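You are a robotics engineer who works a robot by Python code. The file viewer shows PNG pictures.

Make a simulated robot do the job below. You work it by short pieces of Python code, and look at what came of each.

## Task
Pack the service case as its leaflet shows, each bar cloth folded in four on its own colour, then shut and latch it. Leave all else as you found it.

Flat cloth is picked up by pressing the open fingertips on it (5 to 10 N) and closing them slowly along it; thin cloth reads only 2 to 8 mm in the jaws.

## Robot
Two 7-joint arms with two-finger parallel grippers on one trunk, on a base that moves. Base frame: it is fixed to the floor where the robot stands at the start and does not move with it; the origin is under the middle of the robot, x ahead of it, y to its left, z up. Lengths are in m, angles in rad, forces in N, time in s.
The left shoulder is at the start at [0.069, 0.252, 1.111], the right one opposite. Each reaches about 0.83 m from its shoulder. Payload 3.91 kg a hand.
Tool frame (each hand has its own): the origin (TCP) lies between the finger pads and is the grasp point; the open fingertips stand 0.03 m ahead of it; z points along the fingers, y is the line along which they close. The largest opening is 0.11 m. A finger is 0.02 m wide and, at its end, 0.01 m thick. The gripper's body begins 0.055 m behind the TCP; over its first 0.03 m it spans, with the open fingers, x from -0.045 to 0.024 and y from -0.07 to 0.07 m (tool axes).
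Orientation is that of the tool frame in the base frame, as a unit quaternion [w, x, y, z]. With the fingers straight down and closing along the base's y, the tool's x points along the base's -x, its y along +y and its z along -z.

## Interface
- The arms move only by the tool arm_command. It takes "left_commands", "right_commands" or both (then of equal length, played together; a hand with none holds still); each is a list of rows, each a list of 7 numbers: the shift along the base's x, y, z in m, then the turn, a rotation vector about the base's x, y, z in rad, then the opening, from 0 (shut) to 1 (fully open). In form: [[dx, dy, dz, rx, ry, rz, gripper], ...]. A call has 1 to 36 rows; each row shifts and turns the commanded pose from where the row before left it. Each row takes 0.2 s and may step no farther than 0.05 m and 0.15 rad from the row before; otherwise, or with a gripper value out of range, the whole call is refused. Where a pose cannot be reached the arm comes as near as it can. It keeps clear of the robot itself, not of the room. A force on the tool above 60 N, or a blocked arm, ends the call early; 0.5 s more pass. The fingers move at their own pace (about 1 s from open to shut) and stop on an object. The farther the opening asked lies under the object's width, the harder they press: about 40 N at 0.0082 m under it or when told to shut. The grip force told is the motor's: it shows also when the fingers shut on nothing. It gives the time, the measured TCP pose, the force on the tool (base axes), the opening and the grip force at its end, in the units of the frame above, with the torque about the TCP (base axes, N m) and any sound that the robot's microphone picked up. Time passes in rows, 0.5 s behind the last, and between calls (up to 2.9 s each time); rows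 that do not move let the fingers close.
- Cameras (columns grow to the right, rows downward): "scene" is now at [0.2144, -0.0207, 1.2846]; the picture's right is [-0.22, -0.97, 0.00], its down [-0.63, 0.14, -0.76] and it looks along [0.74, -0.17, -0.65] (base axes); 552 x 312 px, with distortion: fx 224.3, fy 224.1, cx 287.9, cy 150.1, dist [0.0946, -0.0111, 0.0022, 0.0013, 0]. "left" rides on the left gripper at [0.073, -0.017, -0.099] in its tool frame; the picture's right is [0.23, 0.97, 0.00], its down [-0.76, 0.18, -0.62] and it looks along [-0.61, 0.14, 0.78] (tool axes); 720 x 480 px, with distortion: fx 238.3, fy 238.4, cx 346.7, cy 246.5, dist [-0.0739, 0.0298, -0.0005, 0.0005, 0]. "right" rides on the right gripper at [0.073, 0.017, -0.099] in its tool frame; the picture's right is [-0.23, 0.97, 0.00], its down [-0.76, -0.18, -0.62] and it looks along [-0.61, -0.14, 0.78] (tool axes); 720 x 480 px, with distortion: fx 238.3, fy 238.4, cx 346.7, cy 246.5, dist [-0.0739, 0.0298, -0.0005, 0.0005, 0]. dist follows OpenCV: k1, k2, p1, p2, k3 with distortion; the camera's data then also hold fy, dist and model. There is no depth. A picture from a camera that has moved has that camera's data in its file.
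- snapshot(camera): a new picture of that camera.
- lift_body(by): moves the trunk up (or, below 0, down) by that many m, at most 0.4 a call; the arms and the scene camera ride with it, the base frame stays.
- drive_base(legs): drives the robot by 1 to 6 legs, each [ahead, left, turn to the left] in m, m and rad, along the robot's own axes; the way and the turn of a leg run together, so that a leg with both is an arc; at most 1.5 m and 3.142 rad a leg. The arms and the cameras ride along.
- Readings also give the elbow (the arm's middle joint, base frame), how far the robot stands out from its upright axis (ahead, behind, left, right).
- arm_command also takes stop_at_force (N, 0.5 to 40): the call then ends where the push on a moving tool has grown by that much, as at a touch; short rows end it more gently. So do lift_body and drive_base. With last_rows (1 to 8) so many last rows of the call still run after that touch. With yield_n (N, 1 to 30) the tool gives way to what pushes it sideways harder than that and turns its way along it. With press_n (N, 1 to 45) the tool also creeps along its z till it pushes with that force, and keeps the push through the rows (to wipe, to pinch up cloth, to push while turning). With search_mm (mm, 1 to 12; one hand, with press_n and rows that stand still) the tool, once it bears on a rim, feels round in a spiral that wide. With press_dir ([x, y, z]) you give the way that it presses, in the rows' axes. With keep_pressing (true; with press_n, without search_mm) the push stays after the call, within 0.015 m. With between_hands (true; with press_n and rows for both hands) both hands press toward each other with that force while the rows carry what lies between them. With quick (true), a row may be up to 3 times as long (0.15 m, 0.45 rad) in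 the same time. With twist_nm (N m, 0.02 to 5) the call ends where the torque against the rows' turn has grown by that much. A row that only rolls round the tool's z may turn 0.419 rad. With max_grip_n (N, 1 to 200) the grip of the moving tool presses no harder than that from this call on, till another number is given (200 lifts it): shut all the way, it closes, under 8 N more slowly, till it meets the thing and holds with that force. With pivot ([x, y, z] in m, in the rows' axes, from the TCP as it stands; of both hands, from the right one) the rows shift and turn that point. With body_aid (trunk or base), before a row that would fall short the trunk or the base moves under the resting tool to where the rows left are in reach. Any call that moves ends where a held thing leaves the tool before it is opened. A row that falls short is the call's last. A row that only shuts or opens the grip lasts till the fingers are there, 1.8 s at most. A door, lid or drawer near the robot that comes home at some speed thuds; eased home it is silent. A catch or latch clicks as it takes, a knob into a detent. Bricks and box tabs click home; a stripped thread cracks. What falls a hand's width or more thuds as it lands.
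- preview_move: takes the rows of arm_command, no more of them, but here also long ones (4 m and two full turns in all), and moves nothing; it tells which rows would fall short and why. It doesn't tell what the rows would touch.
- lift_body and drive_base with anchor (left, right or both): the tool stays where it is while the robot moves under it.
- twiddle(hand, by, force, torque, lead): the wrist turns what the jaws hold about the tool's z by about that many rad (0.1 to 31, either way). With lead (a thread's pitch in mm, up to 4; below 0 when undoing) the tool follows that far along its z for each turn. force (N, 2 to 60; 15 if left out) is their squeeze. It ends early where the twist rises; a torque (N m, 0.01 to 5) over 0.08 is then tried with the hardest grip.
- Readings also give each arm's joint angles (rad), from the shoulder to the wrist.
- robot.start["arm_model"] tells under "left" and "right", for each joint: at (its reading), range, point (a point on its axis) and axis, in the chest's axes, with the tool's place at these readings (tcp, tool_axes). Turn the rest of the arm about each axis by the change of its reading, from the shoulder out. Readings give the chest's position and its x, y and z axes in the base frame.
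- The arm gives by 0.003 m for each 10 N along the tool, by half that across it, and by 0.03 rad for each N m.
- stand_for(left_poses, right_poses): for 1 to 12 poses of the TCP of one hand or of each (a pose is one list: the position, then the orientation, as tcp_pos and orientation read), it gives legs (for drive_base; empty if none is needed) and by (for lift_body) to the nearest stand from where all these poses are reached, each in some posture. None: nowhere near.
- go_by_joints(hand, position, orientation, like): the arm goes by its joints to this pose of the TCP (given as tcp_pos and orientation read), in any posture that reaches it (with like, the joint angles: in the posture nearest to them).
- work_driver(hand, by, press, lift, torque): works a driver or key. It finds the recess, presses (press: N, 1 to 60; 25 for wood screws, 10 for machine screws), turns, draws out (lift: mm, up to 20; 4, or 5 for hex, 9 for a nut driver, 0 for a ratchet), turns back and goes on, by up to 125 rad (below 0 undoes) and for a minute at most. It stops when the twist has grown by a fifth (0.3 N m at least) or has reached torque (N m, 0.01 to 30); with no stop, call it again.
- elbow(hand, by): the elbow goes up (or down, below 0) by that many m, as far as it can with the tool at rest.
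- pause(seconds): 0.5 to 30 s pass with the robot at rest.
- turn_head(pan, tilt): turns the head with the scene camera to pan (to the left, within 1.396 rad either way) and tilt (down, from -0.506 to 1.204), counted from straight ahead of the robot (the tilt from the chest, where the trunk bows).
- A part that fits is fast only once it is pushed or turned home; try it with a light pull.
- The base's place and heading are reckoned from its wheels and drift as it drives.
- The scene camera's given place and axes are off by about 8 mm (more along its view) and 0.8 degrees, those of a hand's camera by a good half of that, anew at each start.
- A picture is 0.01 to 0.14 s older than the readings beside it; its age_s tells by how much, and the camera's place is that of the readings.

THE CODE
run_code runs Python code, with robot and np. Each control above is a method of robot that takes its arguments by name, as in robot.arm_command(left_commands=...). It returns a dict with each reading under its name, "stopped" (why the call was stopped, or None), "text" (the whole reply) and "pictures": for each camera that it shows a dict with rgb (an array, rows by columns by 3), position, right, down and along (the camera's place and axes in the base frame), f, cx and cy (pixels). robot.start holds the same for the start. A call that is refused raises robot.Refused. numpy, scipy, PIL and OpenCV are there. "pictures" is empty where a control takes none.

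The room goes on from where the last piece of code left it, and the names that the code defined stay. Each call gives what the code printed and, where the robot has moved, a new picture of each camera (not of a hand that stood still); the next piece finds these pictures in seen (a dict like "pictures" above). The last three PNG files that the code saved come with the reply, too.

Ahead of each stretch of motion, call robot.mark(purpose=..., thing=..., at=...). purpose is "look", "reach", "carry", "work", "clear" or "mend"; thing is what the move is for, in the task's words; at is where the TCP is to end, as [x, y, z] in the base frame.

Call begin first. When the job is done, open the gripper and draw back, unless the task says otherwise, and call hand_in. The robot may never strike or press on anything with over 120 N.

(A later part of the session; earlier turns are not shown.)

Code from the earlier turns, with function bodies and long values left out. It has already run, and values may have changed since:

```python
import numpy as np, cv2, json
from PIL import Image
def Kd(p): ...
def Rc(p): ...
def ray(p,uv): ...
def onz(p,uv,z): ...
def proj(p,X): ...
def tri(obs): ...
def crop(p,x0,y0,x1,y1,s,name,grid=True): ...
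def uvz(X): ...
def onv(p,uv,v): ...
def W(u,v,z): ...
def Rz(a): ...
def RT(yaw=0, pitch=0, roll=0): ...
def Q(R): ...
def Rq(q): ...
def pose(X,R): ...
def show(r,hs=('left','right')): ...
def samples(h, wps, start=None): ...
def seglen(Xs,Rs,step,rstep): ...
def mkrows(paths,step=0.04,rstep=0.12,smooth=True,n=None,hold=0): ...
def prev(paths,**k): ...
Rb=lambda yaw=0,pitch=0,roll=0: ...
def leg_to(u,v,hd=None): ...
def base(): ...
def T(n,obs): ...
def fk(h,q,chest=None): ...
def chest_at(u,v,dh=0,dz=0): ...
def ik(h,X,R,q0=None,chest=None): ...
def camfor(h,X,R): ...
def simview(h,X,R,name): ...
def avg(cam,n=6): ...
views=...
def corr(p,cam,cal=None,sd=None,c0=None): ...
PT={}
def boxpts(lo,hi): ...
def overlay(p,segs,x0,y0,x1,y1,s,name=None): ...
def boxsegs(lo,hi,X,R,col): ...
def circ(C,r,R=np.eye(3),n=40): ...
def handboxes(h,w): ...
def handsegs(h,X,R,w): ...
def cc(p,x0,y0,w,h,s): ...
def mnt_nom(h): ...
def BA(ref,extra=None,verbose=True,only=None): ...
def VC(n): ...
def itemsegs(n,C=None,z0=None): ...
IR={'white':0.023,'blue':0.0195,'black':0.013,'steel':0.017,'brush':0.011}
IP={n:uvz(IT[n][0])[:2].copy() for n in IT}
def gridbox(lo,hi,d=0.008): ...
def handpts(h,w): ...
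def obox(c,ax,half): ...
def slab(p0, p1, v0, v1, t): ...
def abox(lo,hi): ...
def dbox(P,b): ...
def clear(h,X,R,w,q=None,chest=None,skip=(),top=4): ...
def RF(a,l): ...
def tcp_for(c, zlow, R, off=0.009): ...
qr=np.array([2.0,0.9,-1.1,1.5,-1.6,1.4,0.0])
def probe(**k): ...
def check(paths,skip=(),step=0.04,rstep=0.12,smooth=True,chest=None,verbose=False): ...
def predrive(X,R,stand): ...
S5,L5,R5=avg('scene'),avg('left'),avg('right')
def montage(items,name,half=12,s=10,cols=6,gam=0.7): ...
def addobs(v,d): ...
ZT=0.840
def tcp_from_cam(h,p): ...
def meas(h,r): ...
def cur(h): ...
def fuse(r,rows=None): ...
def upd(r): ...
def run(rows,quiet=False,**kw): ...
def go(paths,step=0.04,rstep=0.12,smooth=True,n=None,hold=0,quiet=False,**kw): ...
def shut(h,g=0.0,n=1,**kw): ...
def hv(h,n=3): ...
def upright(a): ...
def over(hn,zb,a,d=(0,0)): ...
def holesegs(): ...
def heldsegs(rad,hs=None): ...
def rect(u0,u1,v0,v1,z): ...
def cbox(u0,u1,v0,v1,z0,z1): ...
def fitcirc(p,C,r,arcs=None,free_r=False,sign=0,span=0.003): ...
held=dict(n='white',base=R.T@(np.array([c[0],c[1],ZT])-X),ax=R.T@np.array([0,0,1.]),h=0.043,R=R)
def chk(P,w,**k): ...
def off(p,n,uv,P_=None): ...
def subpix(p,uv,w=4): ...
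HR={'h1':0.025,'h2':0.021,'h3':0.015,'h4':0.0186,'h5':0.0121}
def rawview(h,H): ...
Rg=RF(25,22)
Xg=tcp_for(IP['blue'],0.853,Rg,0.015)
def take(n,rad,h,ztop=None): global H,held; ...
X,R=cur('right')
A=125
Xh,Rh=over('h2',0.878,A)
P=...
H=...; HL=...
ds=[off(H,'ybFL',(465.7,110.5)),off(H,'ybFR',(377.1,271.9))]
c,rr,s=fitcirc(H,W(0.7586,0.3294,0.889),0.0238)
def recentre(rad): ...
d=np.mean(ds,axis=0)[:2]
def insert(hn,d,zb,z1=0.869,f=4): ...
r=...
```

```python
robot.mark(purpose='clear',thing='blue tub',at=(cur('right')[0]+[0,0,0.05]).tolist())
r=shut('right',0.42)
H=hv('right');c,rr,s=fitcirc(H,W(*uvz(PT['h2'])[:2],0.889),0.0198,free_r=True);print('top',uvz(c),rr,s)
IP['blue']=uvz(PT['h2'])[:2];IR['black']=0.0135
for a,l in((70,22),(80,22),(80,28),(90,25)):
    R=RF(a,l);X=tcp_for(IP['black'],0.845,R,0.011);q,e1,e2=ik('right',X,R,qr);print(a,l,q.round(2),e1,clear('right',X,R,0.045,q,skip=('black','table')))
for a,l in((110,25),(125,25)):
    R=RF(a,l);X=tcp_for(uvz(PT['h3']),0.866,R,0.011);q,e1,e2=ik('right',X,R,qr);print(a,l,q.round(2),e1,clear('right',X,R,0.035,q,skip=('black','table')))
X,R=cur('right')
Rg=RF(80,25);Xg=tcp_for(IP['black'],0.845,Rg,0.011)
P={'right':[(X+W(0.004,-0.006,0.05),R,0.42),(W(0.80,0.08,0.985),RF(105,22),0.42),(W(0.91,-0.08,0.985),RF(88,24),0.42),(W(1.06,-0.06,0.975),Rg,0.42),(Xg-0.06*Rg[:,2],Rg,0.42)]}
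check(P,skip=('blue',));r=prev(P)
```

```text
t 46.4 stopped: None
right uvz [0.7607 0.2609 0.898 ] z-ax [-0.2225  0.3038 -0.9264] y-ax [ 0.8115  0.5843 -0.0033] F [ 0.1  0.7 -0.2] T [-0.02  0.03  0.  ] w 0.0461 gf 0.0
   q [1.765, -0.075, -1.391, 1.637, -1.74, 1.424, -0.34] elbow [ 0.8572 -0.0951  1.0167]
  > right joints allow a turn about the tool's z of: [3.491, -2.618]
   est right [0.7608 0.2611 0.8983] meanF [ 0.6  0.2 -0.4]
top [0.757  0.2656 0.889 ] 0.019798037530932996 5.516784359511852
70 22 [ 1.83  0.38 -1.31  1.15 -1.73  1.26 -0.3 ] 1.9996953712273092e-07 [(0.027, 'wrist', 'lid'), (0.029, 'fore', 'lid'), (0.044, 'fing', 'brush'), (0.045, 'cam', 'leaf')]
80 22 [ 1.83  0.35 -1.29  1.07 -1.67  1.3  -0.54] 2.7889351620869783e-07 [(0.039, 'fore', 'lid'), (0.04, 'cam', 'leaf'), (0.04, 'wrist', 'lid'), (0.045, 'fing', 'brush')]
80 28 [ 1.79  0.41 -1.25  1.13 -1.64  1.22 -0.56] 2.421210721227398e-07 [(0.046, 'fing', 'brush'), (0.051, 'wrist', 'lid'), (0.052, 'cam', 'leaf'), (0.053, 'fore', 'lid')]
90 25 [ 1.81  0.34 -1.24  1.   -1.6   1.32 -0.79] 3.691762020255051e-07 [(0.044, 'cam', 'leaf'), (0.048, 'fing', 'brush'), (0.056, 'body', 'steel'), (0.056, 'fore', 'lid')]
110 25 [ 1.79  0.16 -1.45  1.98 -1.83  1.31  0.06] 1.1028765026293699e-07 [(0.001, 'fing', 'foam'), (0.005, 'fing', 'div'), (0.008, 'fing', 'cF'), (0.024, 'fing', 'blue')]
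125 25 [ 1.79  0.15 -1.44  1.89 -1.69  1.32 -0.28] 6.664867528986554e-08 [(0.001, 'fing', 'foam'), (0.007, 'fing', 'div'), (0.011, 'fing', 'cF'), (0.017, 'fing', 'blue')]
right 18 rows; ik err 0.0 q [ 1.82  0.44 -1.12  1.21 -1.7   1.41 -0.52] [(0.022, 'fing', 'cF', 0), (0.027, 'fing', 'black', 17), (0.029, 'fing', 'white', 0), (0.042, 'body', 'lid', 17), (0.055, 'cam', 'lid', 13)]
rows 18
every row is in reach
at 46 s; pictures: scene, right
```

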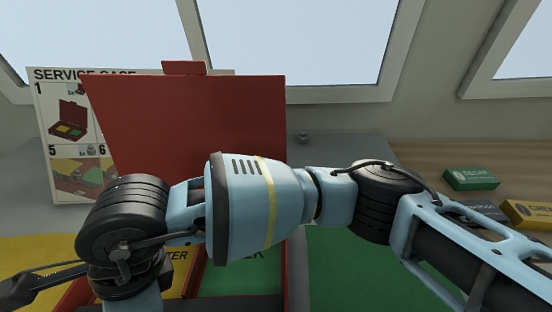

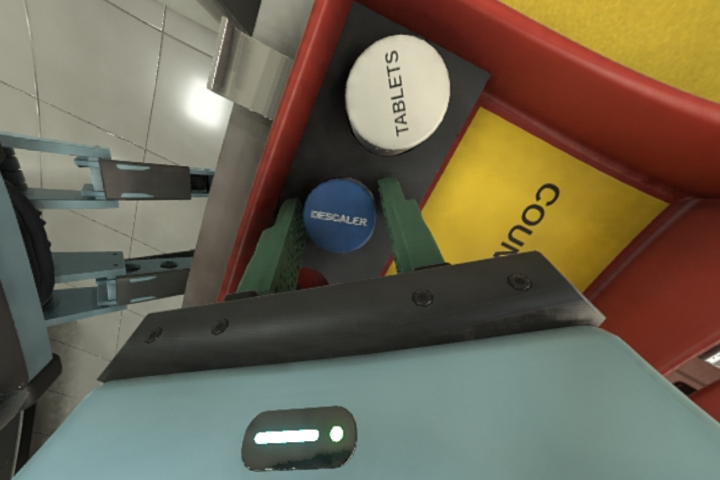

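```python
robot.mark(purpose='reach',thing='black bottle',at=Xg.tolist())
r=go(P,step=0.04)
H=hv('right',5)
def bright(p,g=0.6):
    q=dict(p);q['rgb']=(255*(p['rgb']/255.)**g).astype(np.uint8);return q
c,rr,s=fitcirc(H,W(*IP['black'],0.8828),0.0068,free_r=True,span=0.003);print('top',uvz(c),rr,s)
c2,rr2,s=fitcirc(H,W(*IP['black'],0.864),0.0135,free_r=True,span=0.003);print('body',uvz(c2),rr2,s)
overlay(bright(H),[(circ(c,rr),(255,255,0)),(circ(c2,rr2),(0,255,255))],290,125,400,215,10,'a.png');
crop(bright(H),130,100,290,260,6,'b.png')
```

```text
t 50.5 stopped: None
right uvz [1.1113 0.0296 0.9309] z-ax [ 0.0756  0.4083 -0.9097] y-ax [ 0.9853 -0.1709  0.0052] F [-0.7  0.5 -0.1] T [ 0.03 -0.01 -0.01] w 0.0461 gf 0.1
   q [1.815, 0.436, -1.117, 1.21, -1.712, 1.421, -0.513] elbow [ 0.8861 -0.2646  1.0448]
  > right joints allow a turn about the tool's z of: [3.491, -2.443]
   est right [1.1122 0.0287 0.9308] meanF 
top [1.1184 0.064  0.8828] 0.009840412597167482 4.500397422278084
body [1.1188 0.0638 0.864 ] 0.013671446133462085 6.054512142995717
at 50 s; pictures: scene, right, a.png, b.png
```

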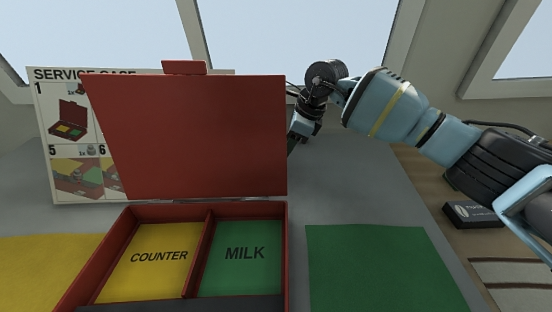

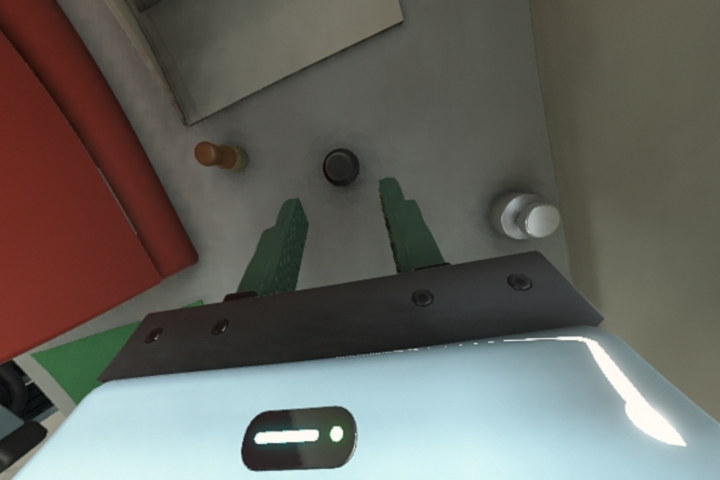

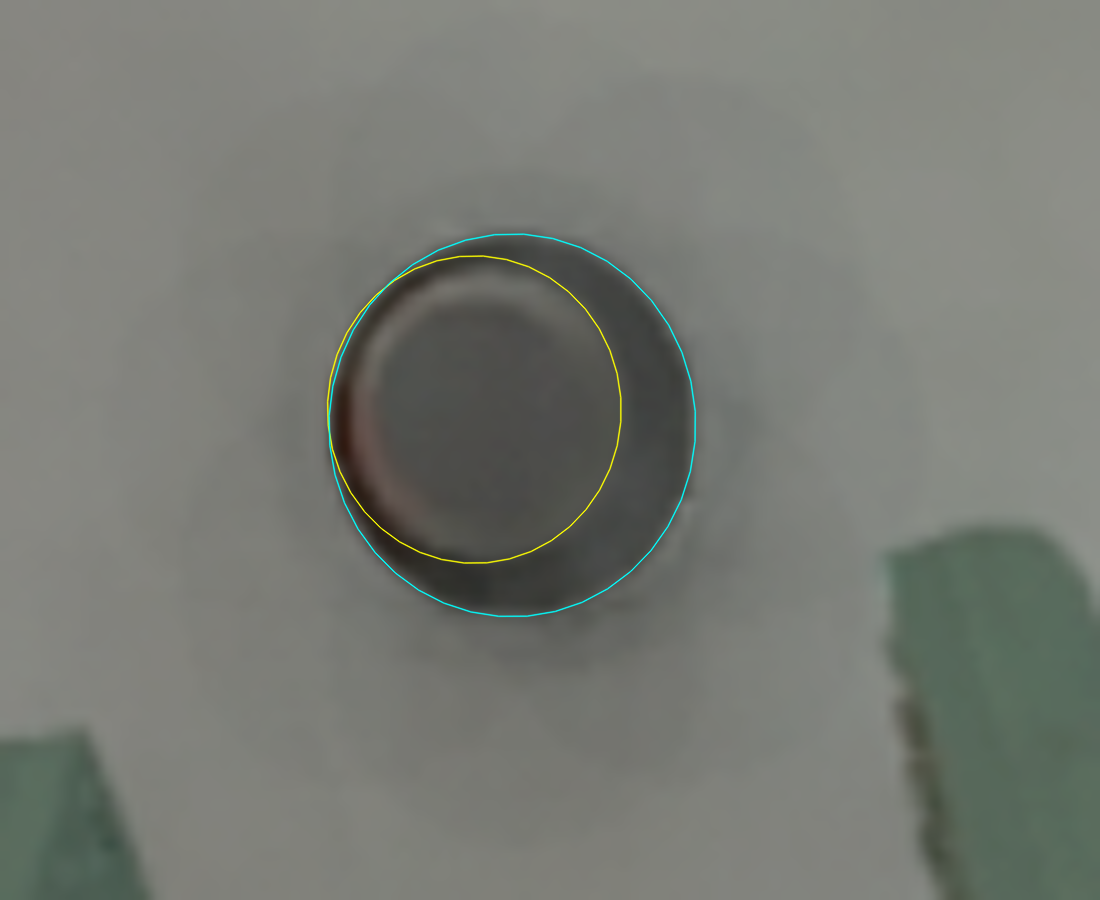

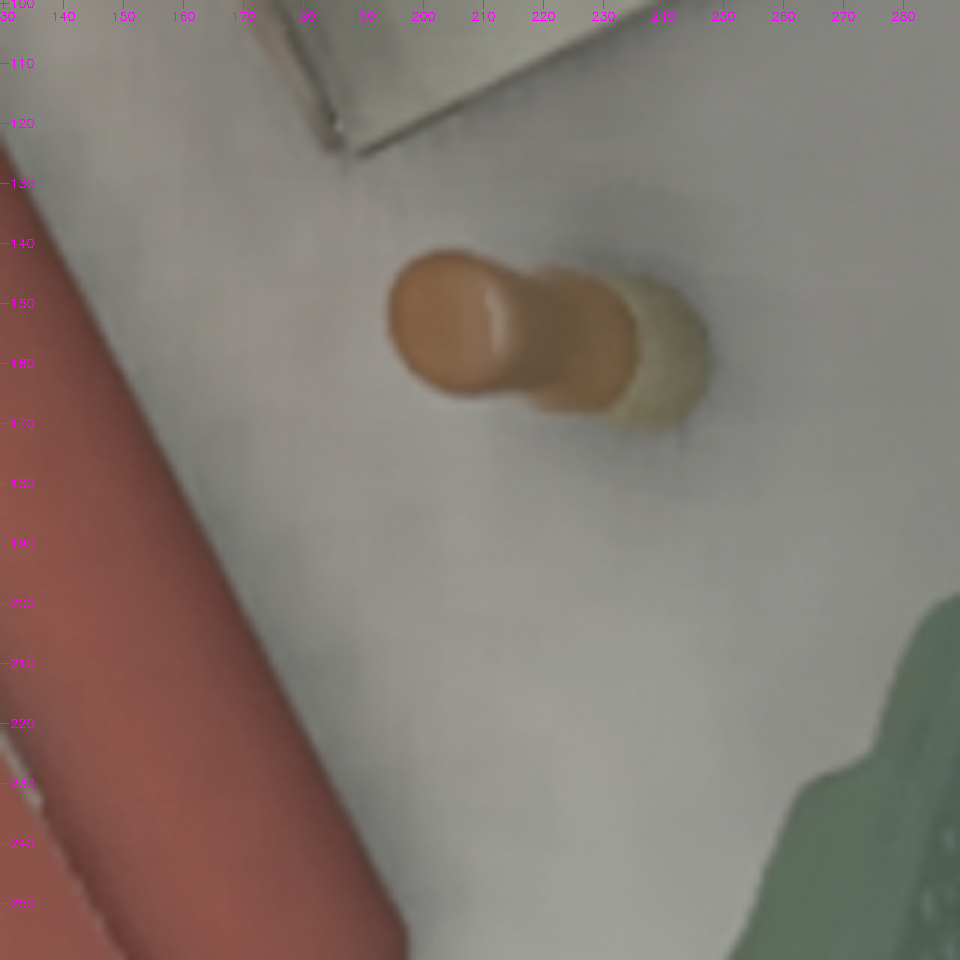

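```python
Hbr=H
IP['black']=uvz(c2)[:2]
Xg=tcp_for(IP['black'],0.8455,Rg,0.011)
r=go({'right':[(Xg,Rg,0.40)]},step=0.016,quiet=True)
r=shut('right',0.0,max_grip_n=30)
take('black',0.0137,0.024);Ha=H
X,R=cur('right')
robot.mark(purpose='carry',thing='black bottle',at=over('h3',0.859,120)[0].tolist())
r=go({'right':[(X+W(0,-0.008,0.02),R)]},step=0.012,hold=2)
H=hv('right');b0=held['base'].copy();recentre(0.0137)
Image.fromarray(np.hstack([overlay(bright(Ha),[],290,150,400,270,7),overlay(bright(H),heldsegs(0.0137),290,150,400,270,7)])).save('a.png')
```

```text
t 52.9 stopped: None
right uvz [1.1189 0.0555 0.8771] z-ax [ 0.078   0.417  -0.9056] y-ax [ 0.9838 -0.1793  0.0022] F [ 0.  -0.1  0.1] T [-0.03  0.01 -0.02] w 0.0263 gf 28.4
   q [1.754, 0.353, -1.148, 1.094, -1.754, 1.318, -0.555] elbow [ 0.8774 -0.2333  1.0232]
  > right joints allow a turn about the tool's z of: [3.665, -2.443]
   est right [1.1185 0.0548 0.8765] meanF [-0.   0.  -0.4]
top [1.1201 0.0636 0.864 ] 0.013695939985822454 4.744825971735921
[-0.0074  0.      0.0368]
t 53.8 stopped: None
right uvz [1.1179 0.0468 0.8965] z-ax [ 0.078   0.417  -0.9056] y-ax [ 0.9838 -0.1793  0.0022] F [-0.  -0.9  0.1] T [ 0.02 -0.03 -0.01] w 0.0263 gf 27.9
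   q [1.778, 0.379, -1.138, 1.127, -1.738, 1.351, -0.541] elbow [ 0.882  -0.2431  1.03  ]
  > right joints allow a turn about the tool's z of: [3.84, -2.443]
   est right [1.1185 0.0464 0.8964] meanF [-0.  -0.1  0.3]
in hand [-0.0392 -0.0201  0.    ] 5.663116448916667
at 54 s; pictures: scene, right, a.png
```

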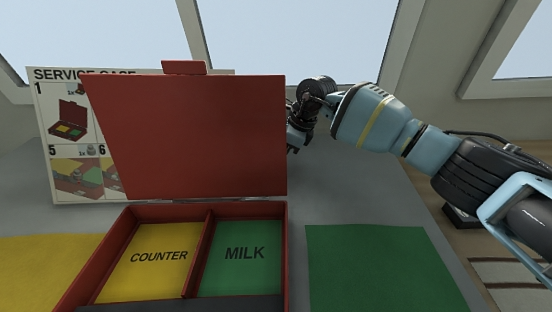

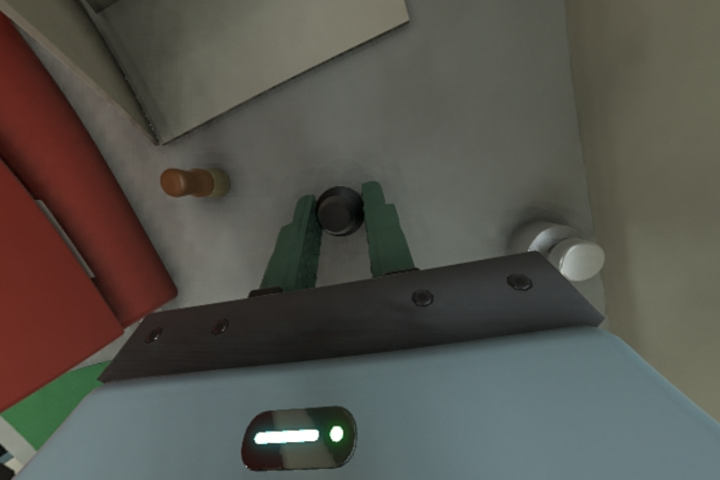

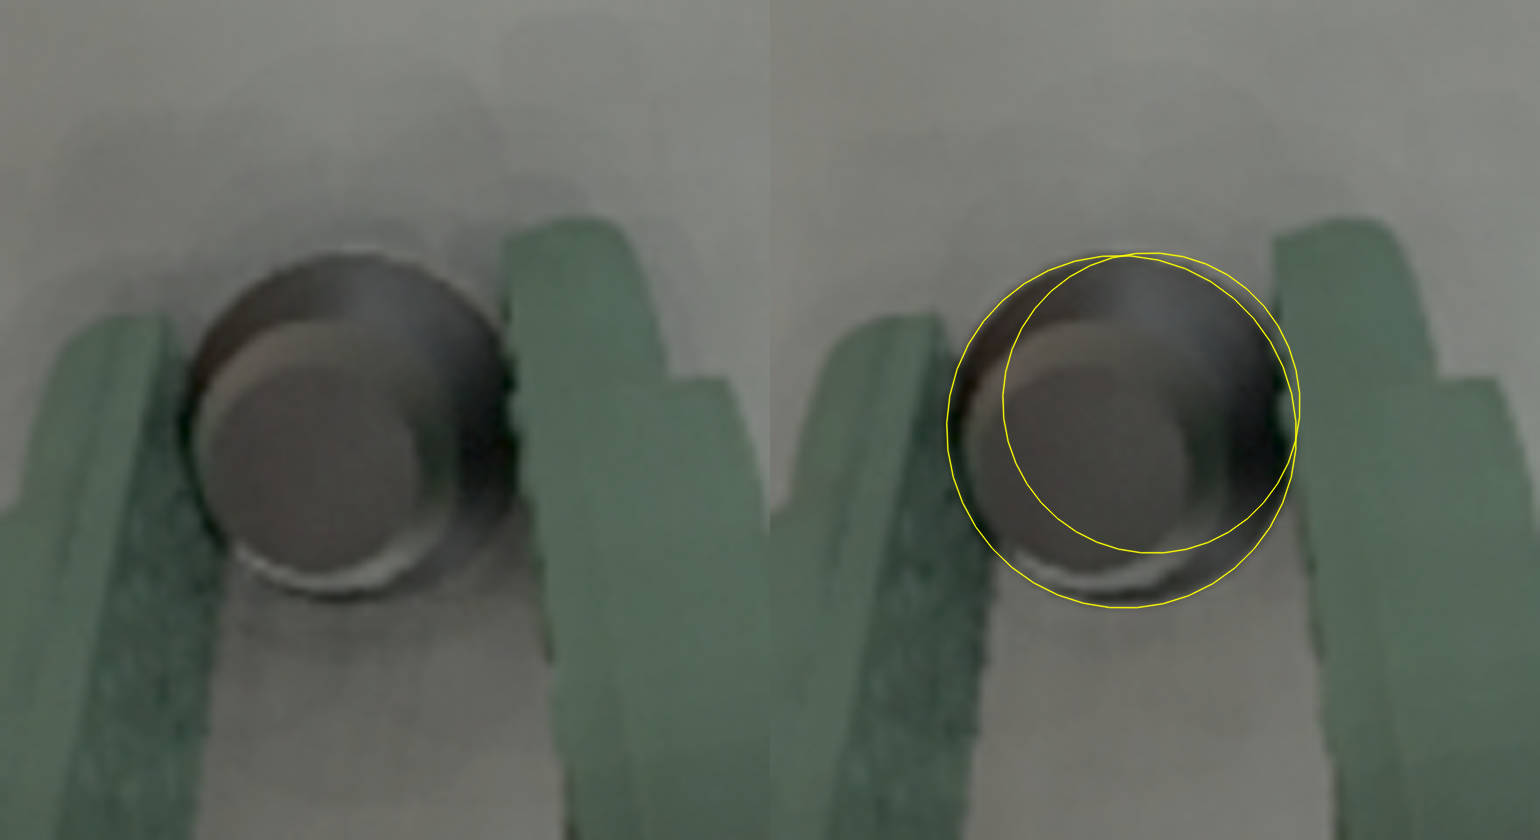

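```python
X,R=cur('right');A=120
Xh,Rh=over('h3',0.878,A)
P={'right':[(W(1.07,-0.055,0.915),upright(82)),(W(0.92,-0.07,0.945),upright(92)),(W(0.79,0.04,0.955),upright(108)),(Xh+W(0.003,-0.015,0.03),Rh),(Xh,Rh)]}
chk(P,0.027,skip=('black',));r=prev(P)
def hover_pics(rad,extra=[]):
    global H,HL
    H=hv('right',4)
    sg=holesegs()+heldsegs(rad)+extra
    overlay(bright(H,0.75),sg,220,70,500,290,5,'a.png')
if 'every row' in r['text']:
    r=go(P,step=0.033,hold=1)
    hover_pics(0.0137,[(circ(W(0.757,0.2656,0.889),0.0198),(255,0,255))])
```

```text
right 16 rows; ik err 0.0 q [ 1.73  0.13 -1.33  1.93 -1.76  1.43 -0.17] [(0.014, 'fing', 'cF', 15), (0.017, 'fing', 'div', 15), (0.027, 'fing', 'cR', 10), (0.03, 'fing', 'table', 0), (0.054, 'cam', 'lid', 4)]
rows 16
every row is in reach
t 58.0 stopped: None
right uvz [0.7619 0.1972 0.9162] z-ax [-0.2151  0.3719 -0.903 ] y-ax [0.865  0.5019 0.0007] F [0.3 0.2 0.4] T [-0.02 -0.01  0.01] w 0.0263 gf 27.6
   q [1.723, 0.131, -1.321, 1.925, -1.759, 1.433, -0.182] elbow [ 0.8734 -0.1605  1.0029]
  > right joints allow a turn about the tool's z of: [3.316, -2.793]
   est right [0.7611 0.1971 0.9153] meanF
at 58 s; pictures: scene, right, a.png
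```

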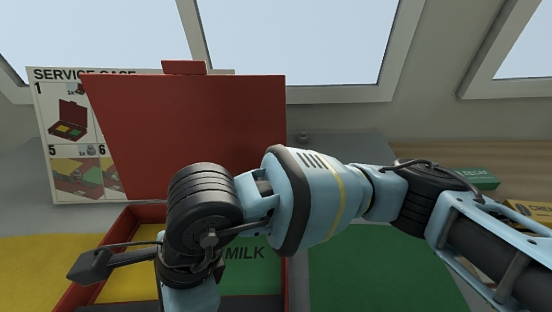

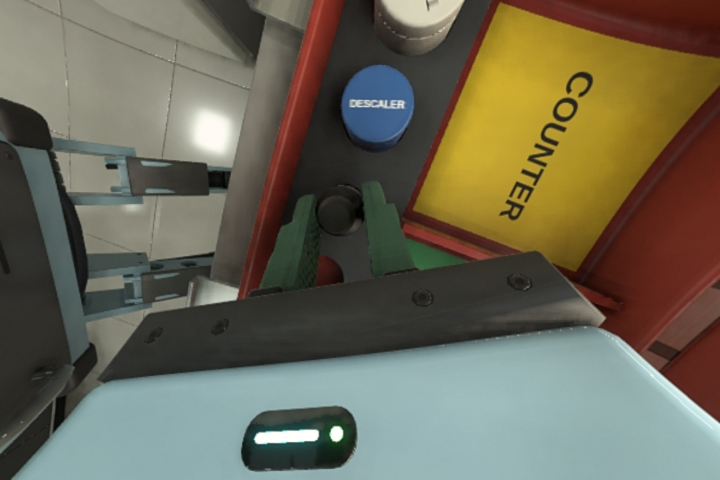

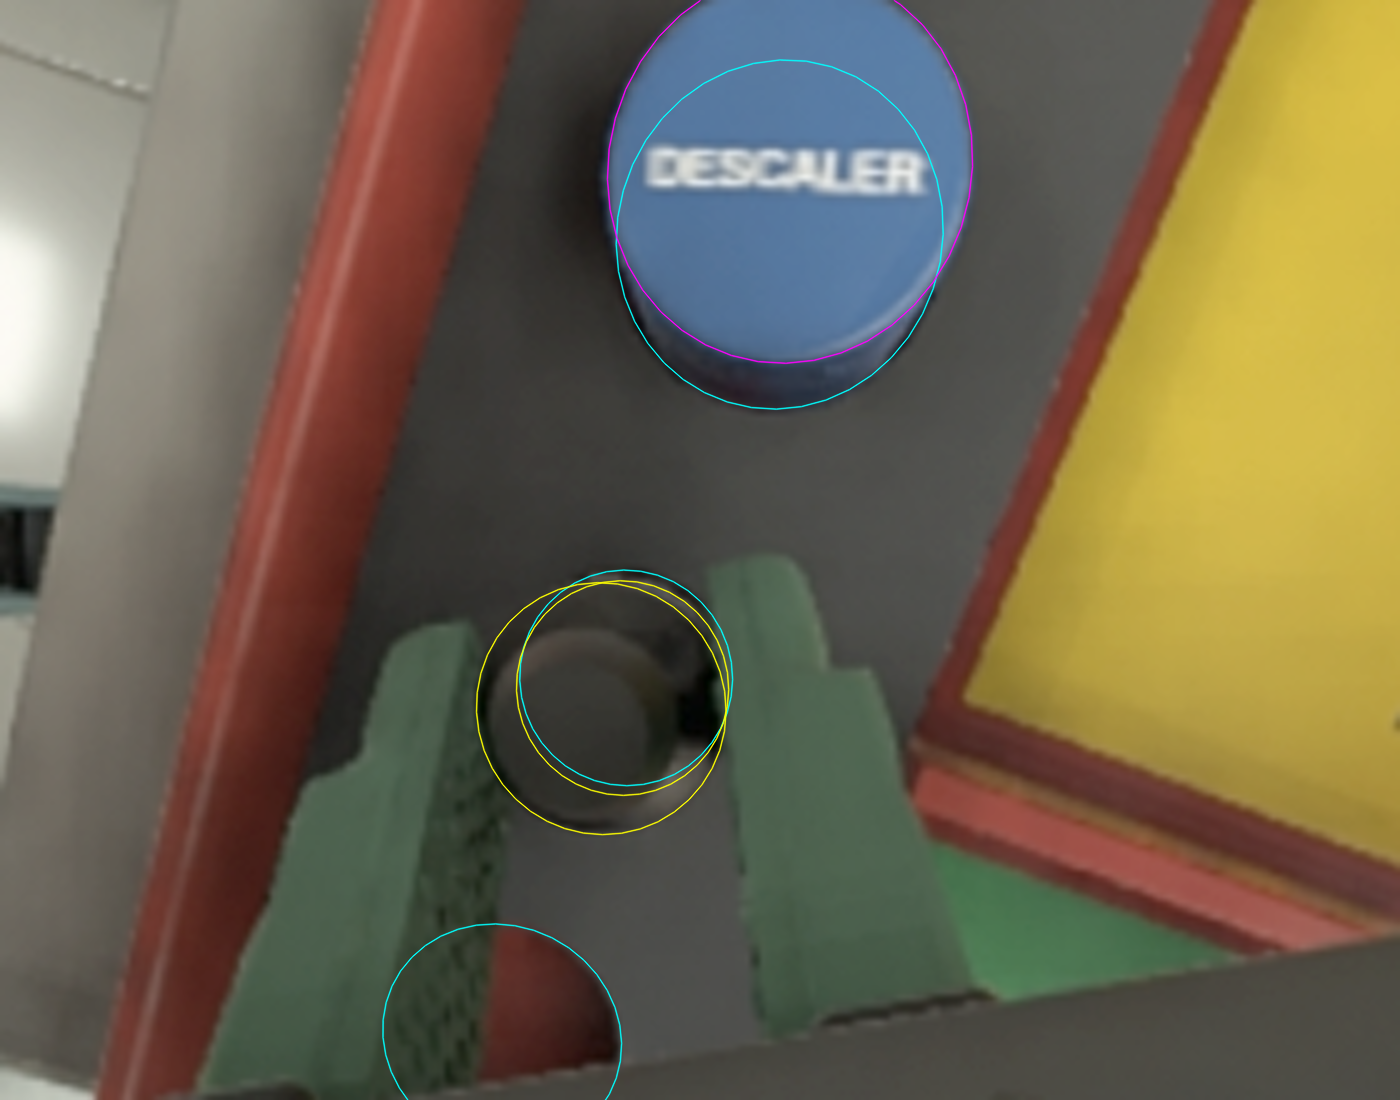

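```python
off(H,'ybFR',(220+964/5-.5,70+702/5-.5))
c,rr,s=fitcirc(H,W(0.757,0.2656,0.889),0.0198);print('blue',uvz(c-W(0.757,0.2656,0.889))*1000,s)
r=insert('h3',(-0.0003,0.0),0.8602,z1=0.868,f=3)
H=hv('right');overlay(bright(H,0.75),holesegs()+heldsegs(0.0137),260,130,420,290,6,'a.png');
```

```text
ybFR [ 0.5 -0.1]
blue [ 0.072  -0.2941  0.    ] 7.759924972277471
move [ -1.219   -0.2324 -10.8771]
t 60.1 stopped: stopped in row 3 (right hand): the force on the tool changed by as much as was asked; the commanded pose now lies on the row's line, as far along as the tool got
right uvz [0.7595 0.1982 0.898 ] z-ax [-0.2151  0.3719 -0.903 ] y-ax [0.865  0.5019 0.0007] F [0.8 0.6 0.8] T [-0.    0.01  0.03] w 0.0263 gf 27.7
   q [1.693, 0.136, -1.351, 1.922, -1.794, 1.408, -0.192] elbow [ 0.8738 -0.1648  0.9952]
  > right joints allow a turn about the tool's z of: [3.491, -2.793]
  > stopped in row 3 (right hand): the force on the tool changed by as much as was asked; the commanded pose now lies on the row's line, as far along as the tool got
   est right [0.7591 0.1981 0.8973] meanF 
base-hole [-1.0834  1.2527 -3.5881]
at 60 s; pictures: scene, right, a.png
```

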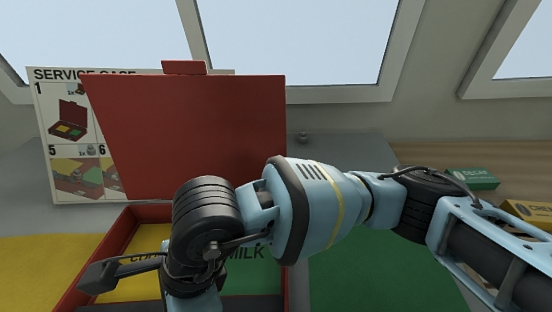

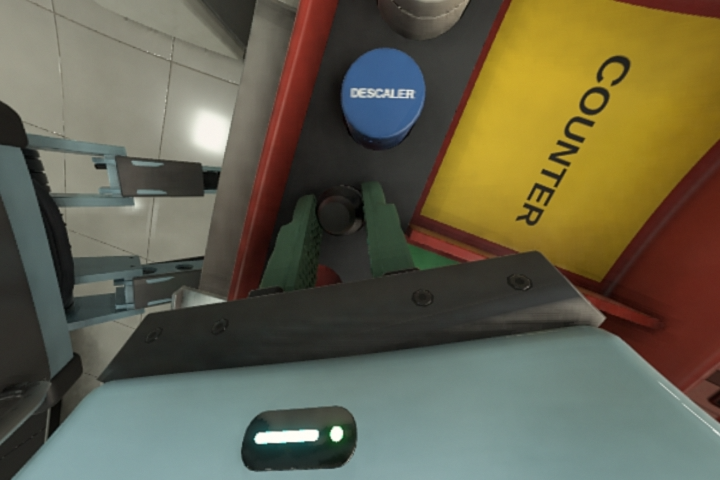

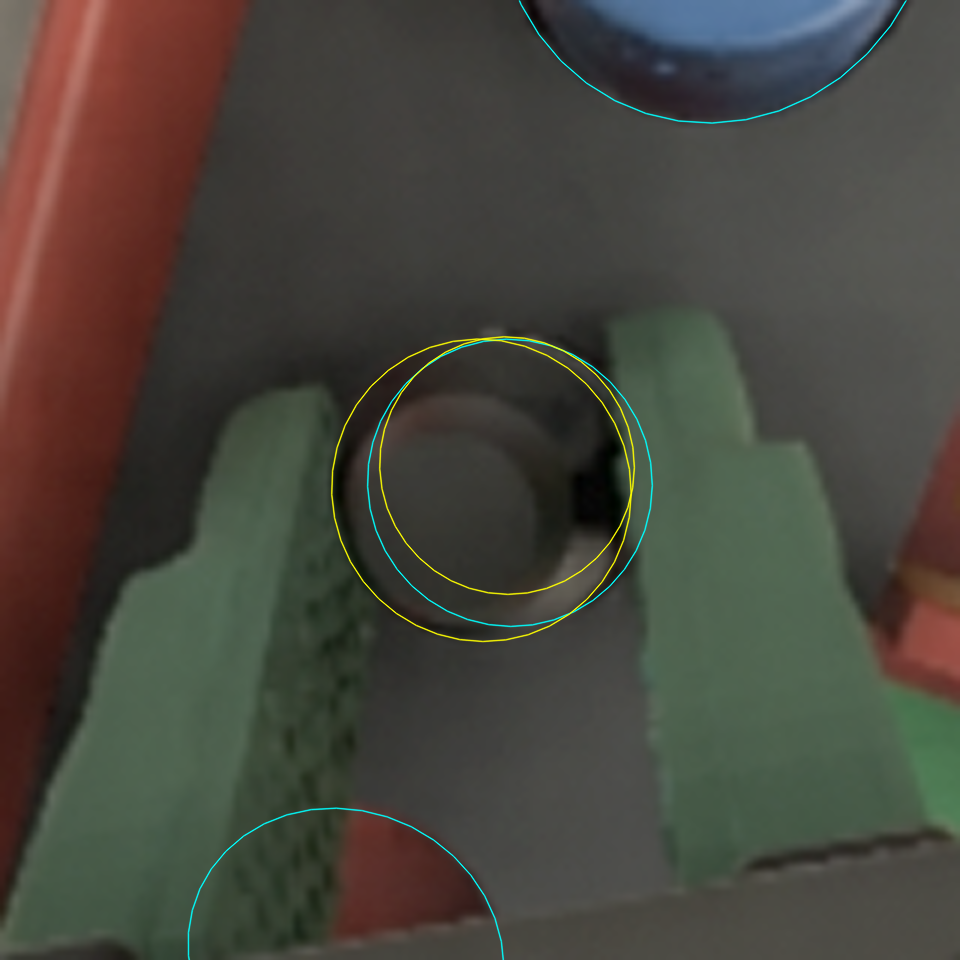

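```python
HL=hv('left',6);X,R=cur('right')
sg=holesegs()+heldsegs(0,[(0.0137,0),(0.0137,0.024),(0.007,0.043)])+[(circ(W(0.757,0.2656,0.889),0.0198),(255,0,255))]
fs=[(p,(255,128,0)) for p,c in handsegs('right',X,R,0.028)[36:]]
Image.fromarray(np.hstack([overlay(bright(HL,0.5),[],240,200,295,275,13),overlay(bright(HL,0.5),sg+fs,240,200,295,275,13)])).save('a.png')
c,rr,s=fitcirc(H,W(0.757,0.2656,0.889),0.0198,free_r=True);print('blue',uvz(c-W(0.757,0.2656,0.889))*1000,rr,s)
off(H,'ybFR',subpix(H,(421,215)))
```

```text
blue [0.1906 0.4368 0.    ] 0.01964782493408319 8.450929790768706
ybFR [0.7 0.8]
at 60 s; pictures: a.png
```

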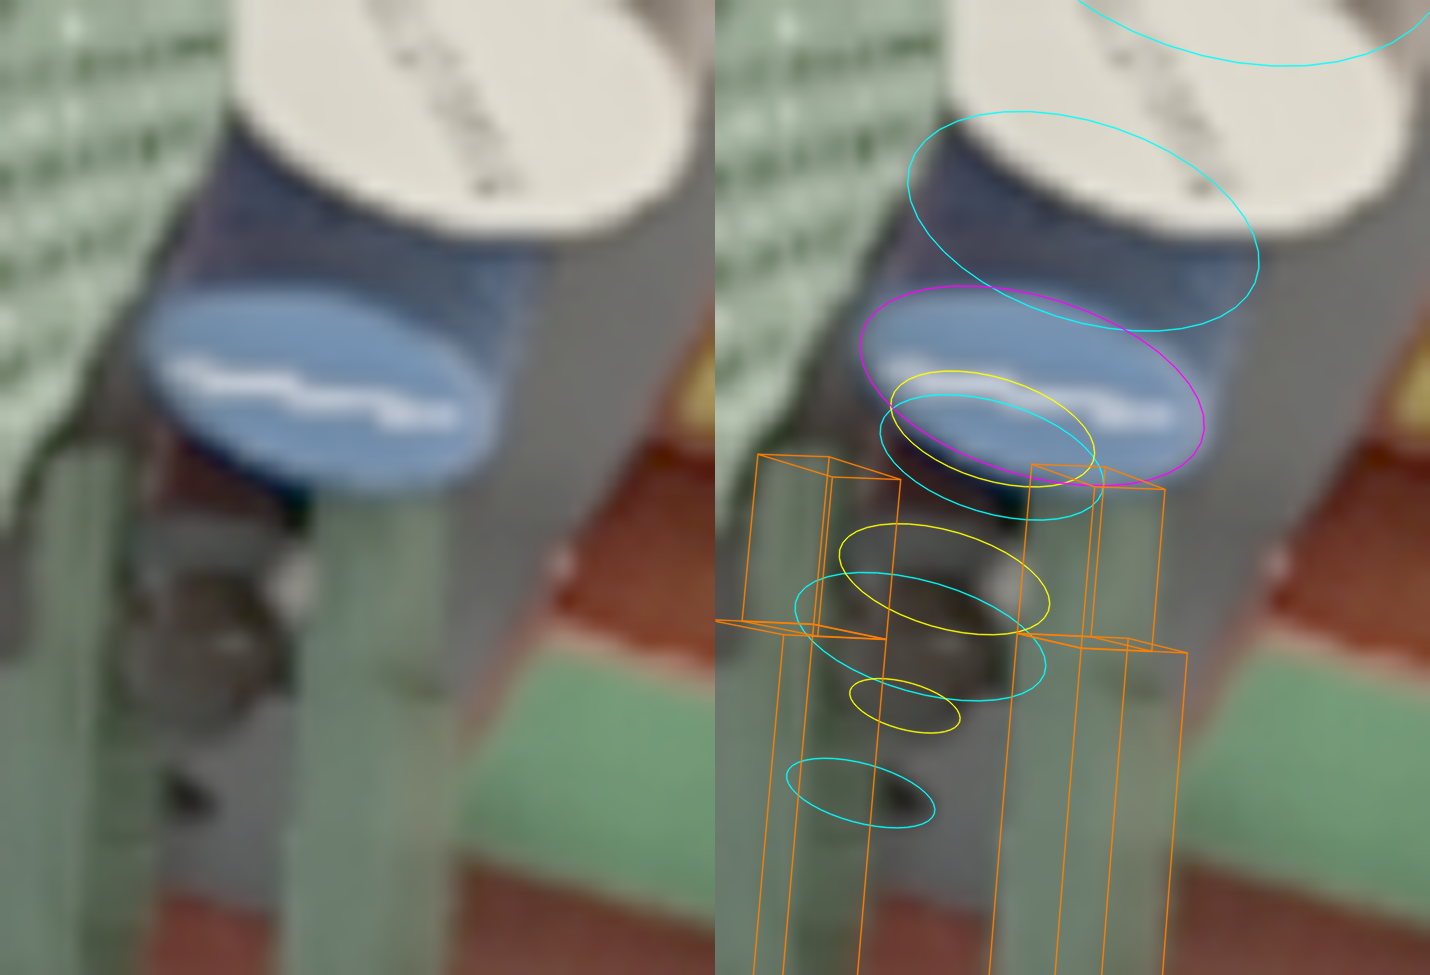

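```python
robot.mark(purpose='clear',thing='black bottle',at=(cur('right')[0]+[0,0,0.05]).tolist())
d=W(0.0006,-0.0007,0.0003)
r=run({'right':[[*d,0,0,0,0.0],[0,0,0,0,0,0,0.30]]})
H=hv('right',4);HL=hv('left',4)
c=uvz(PT['h3'])[:2]
sg=[(circ(W(*c,0.846+z),r_),(255,255,0)) for r_,z in((0.0137,0.024),(0.007,0.043))]
Image.fromarray(np.hstack([overlay(bright(H,0.6),sg,290,160,400,270,8)[:880,:],overlay(bright(HL,0.5),sg,240,195,295,275,11)])).save('a.png')
```

```text
t 60.8 stopped: None
right uvz [0.758  0.1965 0.8976] z-ax [-0.2151  0.3719 -0.903 ] y-ax [0.865  0.5019 0.0007] F [-0.4 -0.8  2.5] T [ 0.04  0.04 -0.01] w 0.0324 gf 0.1
   q [1.691, 0.14, -1.349, 1.927, -1.794, 1.408, -0.192] elbow [ 0.8692 -0.1661  0.9928]
  > right joints allow a turn about the tool's z of: [3.491, -2.793]
   est right [0.7594 0.1969 0.8975] meanF
at 61 s; pictures: scene, right, a.png
```

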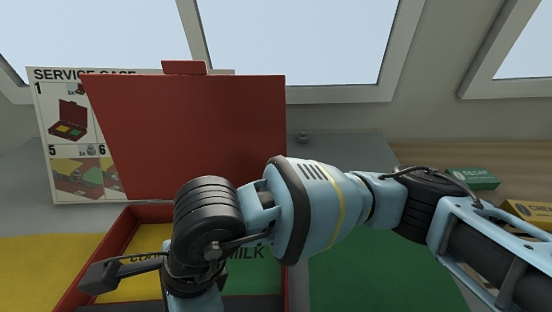

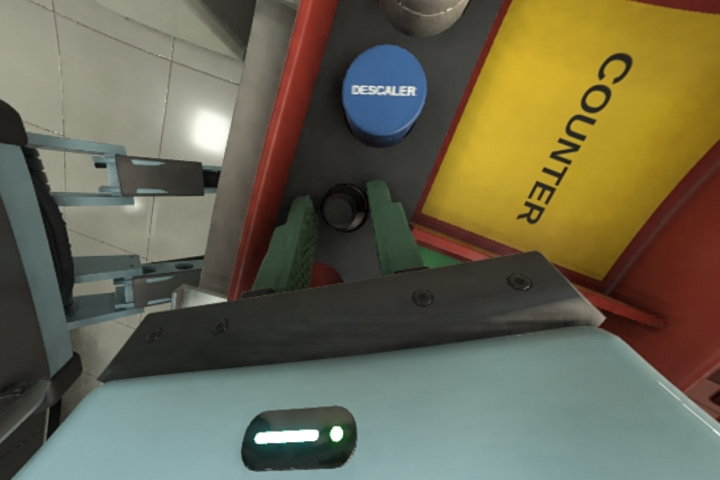

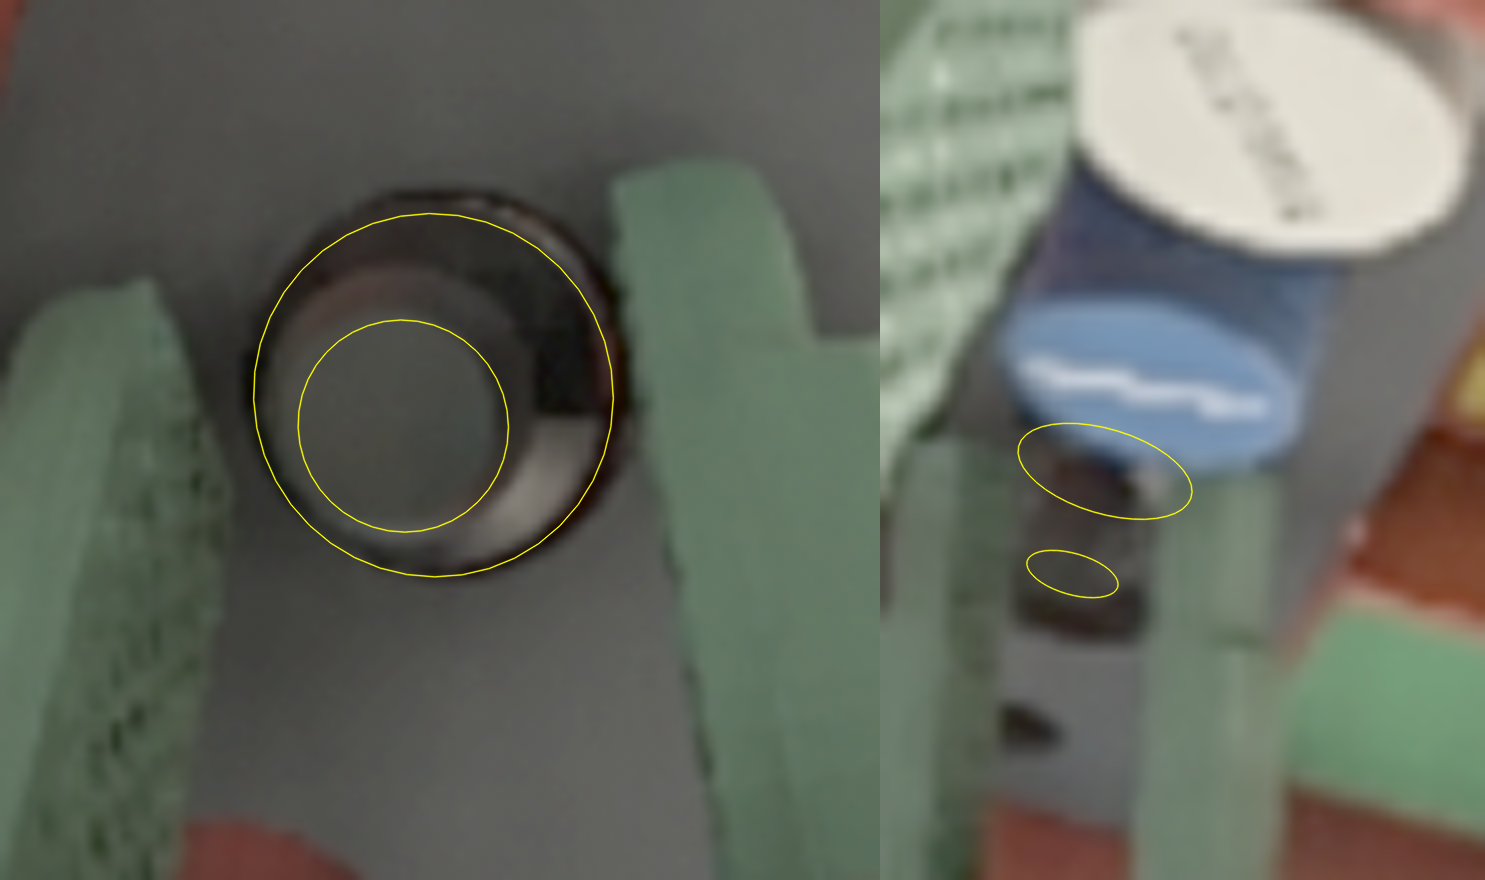

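```python
IP['black']=uvz(PT['h3'])[:2];IR['steel']=0.0173
for a,l in((5,28),(15,28),(15,32),(25,32)):
    R=RF(a,l);X=tcp_for(IP['steel'],0.844,R,0.022);q,e1,e2=ik('right',X,R,qr);print(a,l,q.round(2),round(e1,4),clear('right',X,R,0.052,q,skip=('steel','table')))
for a,l in((110,30),(125,30)):
    R=RF(a,l);X=tcp_for(uvz(PT['h4']),0.866,R,0.022);q,e1,e2=ik('right',X,R,qr);print(a,l,q.round(2),round(e1,4),clear('right',X,R,0.042,q,skip=('steel','table')))
X,R=cur('right')
Rg=RF(12,30);Xg=tcp_for(IP['steel'],0.844,Rg,0.021)
P={'right':[(X+W(0.006,-0.01,0.05),R,0.30),(W(0.80,0.04,0.975),RF(100,26),0.4),(W(0.92,-0.10,0.975),RF(68,28),0.48),(W(1.09,-0.09,0.965),RF(30,30),0.48),(Xg-0.06*Rg[:,2],Rg,0.48)]}
check(P,skip=('black',));r=prev(P)
overlay(bright(Hbr),itemsegs('steel',PT['steel']),480,170,580,260,10,'a.png');
```

```text
5 28 [ 1.88  0.27 -1.37  0.79 -2.11  1.16  0.68] 0.0 [(-0.002, 'cam', 'sill'), (0.013, 'cam', 'wall'), (0.033, 'fing', 'wall'), (0.043, 'body', 'sill')]
15 28 [ 1.87  0.31 -1.35  0.81 -2.04  1.12  0.47] 0.0 [(-0.008, 'cam', 'sill'), (0.007, 'cam', 'wall'), (0.027, 'fing', 'wall'), (0.032, 'body', 'sill')]
15 32 [ 1.84  0.36 -1.33  0.92 -2.12  1.07  0.55] 0.0 [(0.001, 'cam', 'sill'), (0.016, 'cam', 'wall'), (0.026, 'fing', 'wall'), (0.036, 'body', 'sill')]
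25 32 [ 1.84  0.38 -1.31  0.9  -2.01  1.03  0.31] 0.0 [(-0.004, 'cam', 'sill'), (0.011, 'cam', 'wall'), (0.021, 'fing', 'wall'), (0.025, 'body', 'sill')]
110 30 [ 1.72  0.36 -1.41  2.17 -1.85  1.25  0.04] 0.0 [(0.001, 'fing', 'foam'), (0.002, 'fing', 'cF'), (0.022, 'fing', 'black'), (0.032, 'fing', 'div')]
125 30 [ 1.73  0.35 -1.4   2.08 -1.68  1.27 -0.31] 0.0 [(0.001, 'fing', 'foam'), (0.005, 'fing', 'cF'), (0.015, 'fing', 'black'), (0.033, 'fing', 'div')]
right 19 rows; ik err 0.0 q [ 1.81  0.41 -1.13  1.14 -2.24  1.34  0.63] [(0.024, 'fing', 'steel', 18), (0.026, 'fing', 'cF', 0), (0.028, 'cam', 'sill', 18), (0.033, 'fing', 'div', 0), (0.047, 'fing', 'cR', 4)]
rows 19
every row is in reach
at 61 s; pictures: scene, a.png
```

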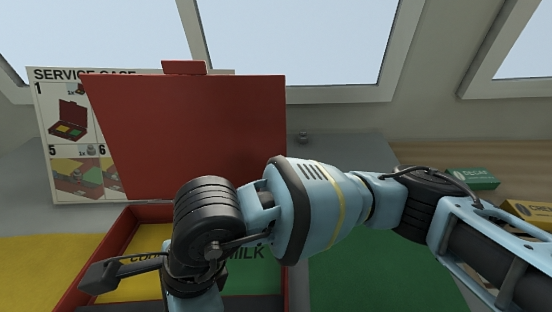

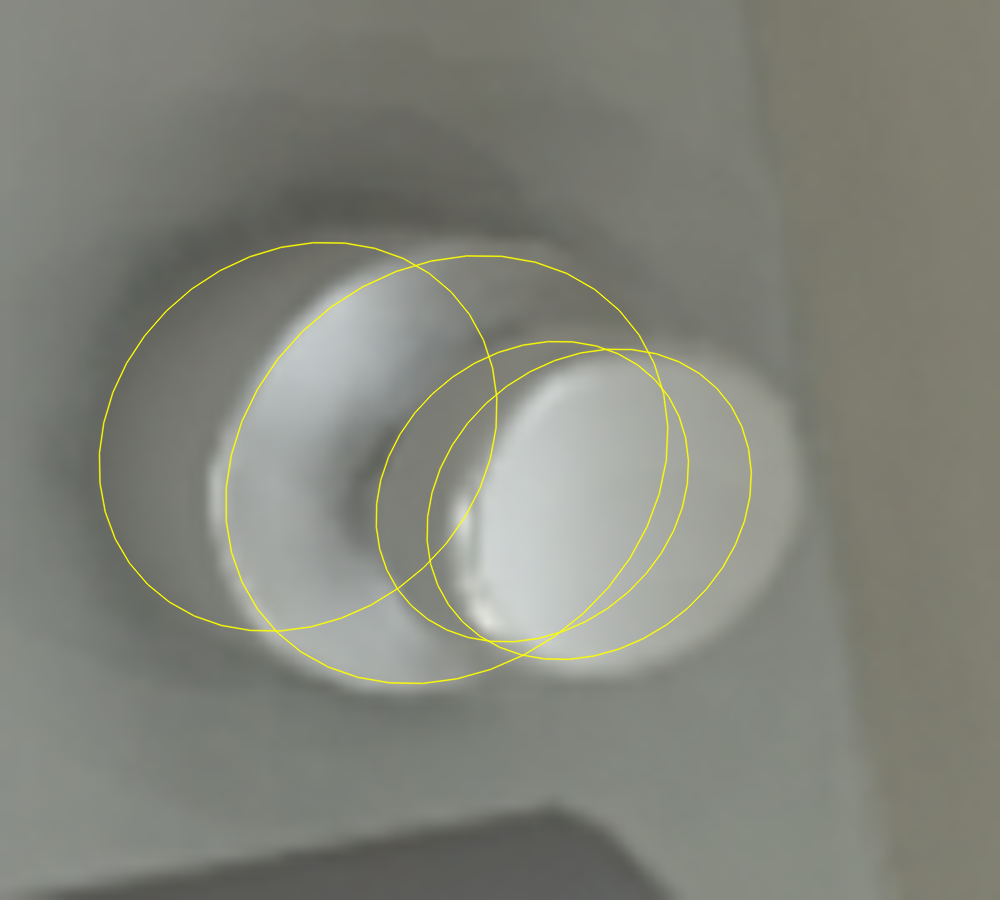

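```python
crop(bright(views['R6'][0],0.8),480,0,720,200,4,'a.png');crop(S5,280,20,420,150,8,'b.png')
Xs,Rs=tcp_from_cam('right',R5)
overlay(VC('S5'),boxsegs((.06,.017-.015,-.125),(.09,.017+.015,-.092),Xs,Rs,(255,255,0))+[(np.array([Xs+Rs@np.array([x,.017,z]) for x,z in((.095,-.088),(.095,-.13),(.055,-.13),(.055,-.088),(.095,-.088))]),(0,255,255))],335,20,405,80,16,'c.png');
```

```text
at 61 s; pictures: a.png, b.png, c.png
```

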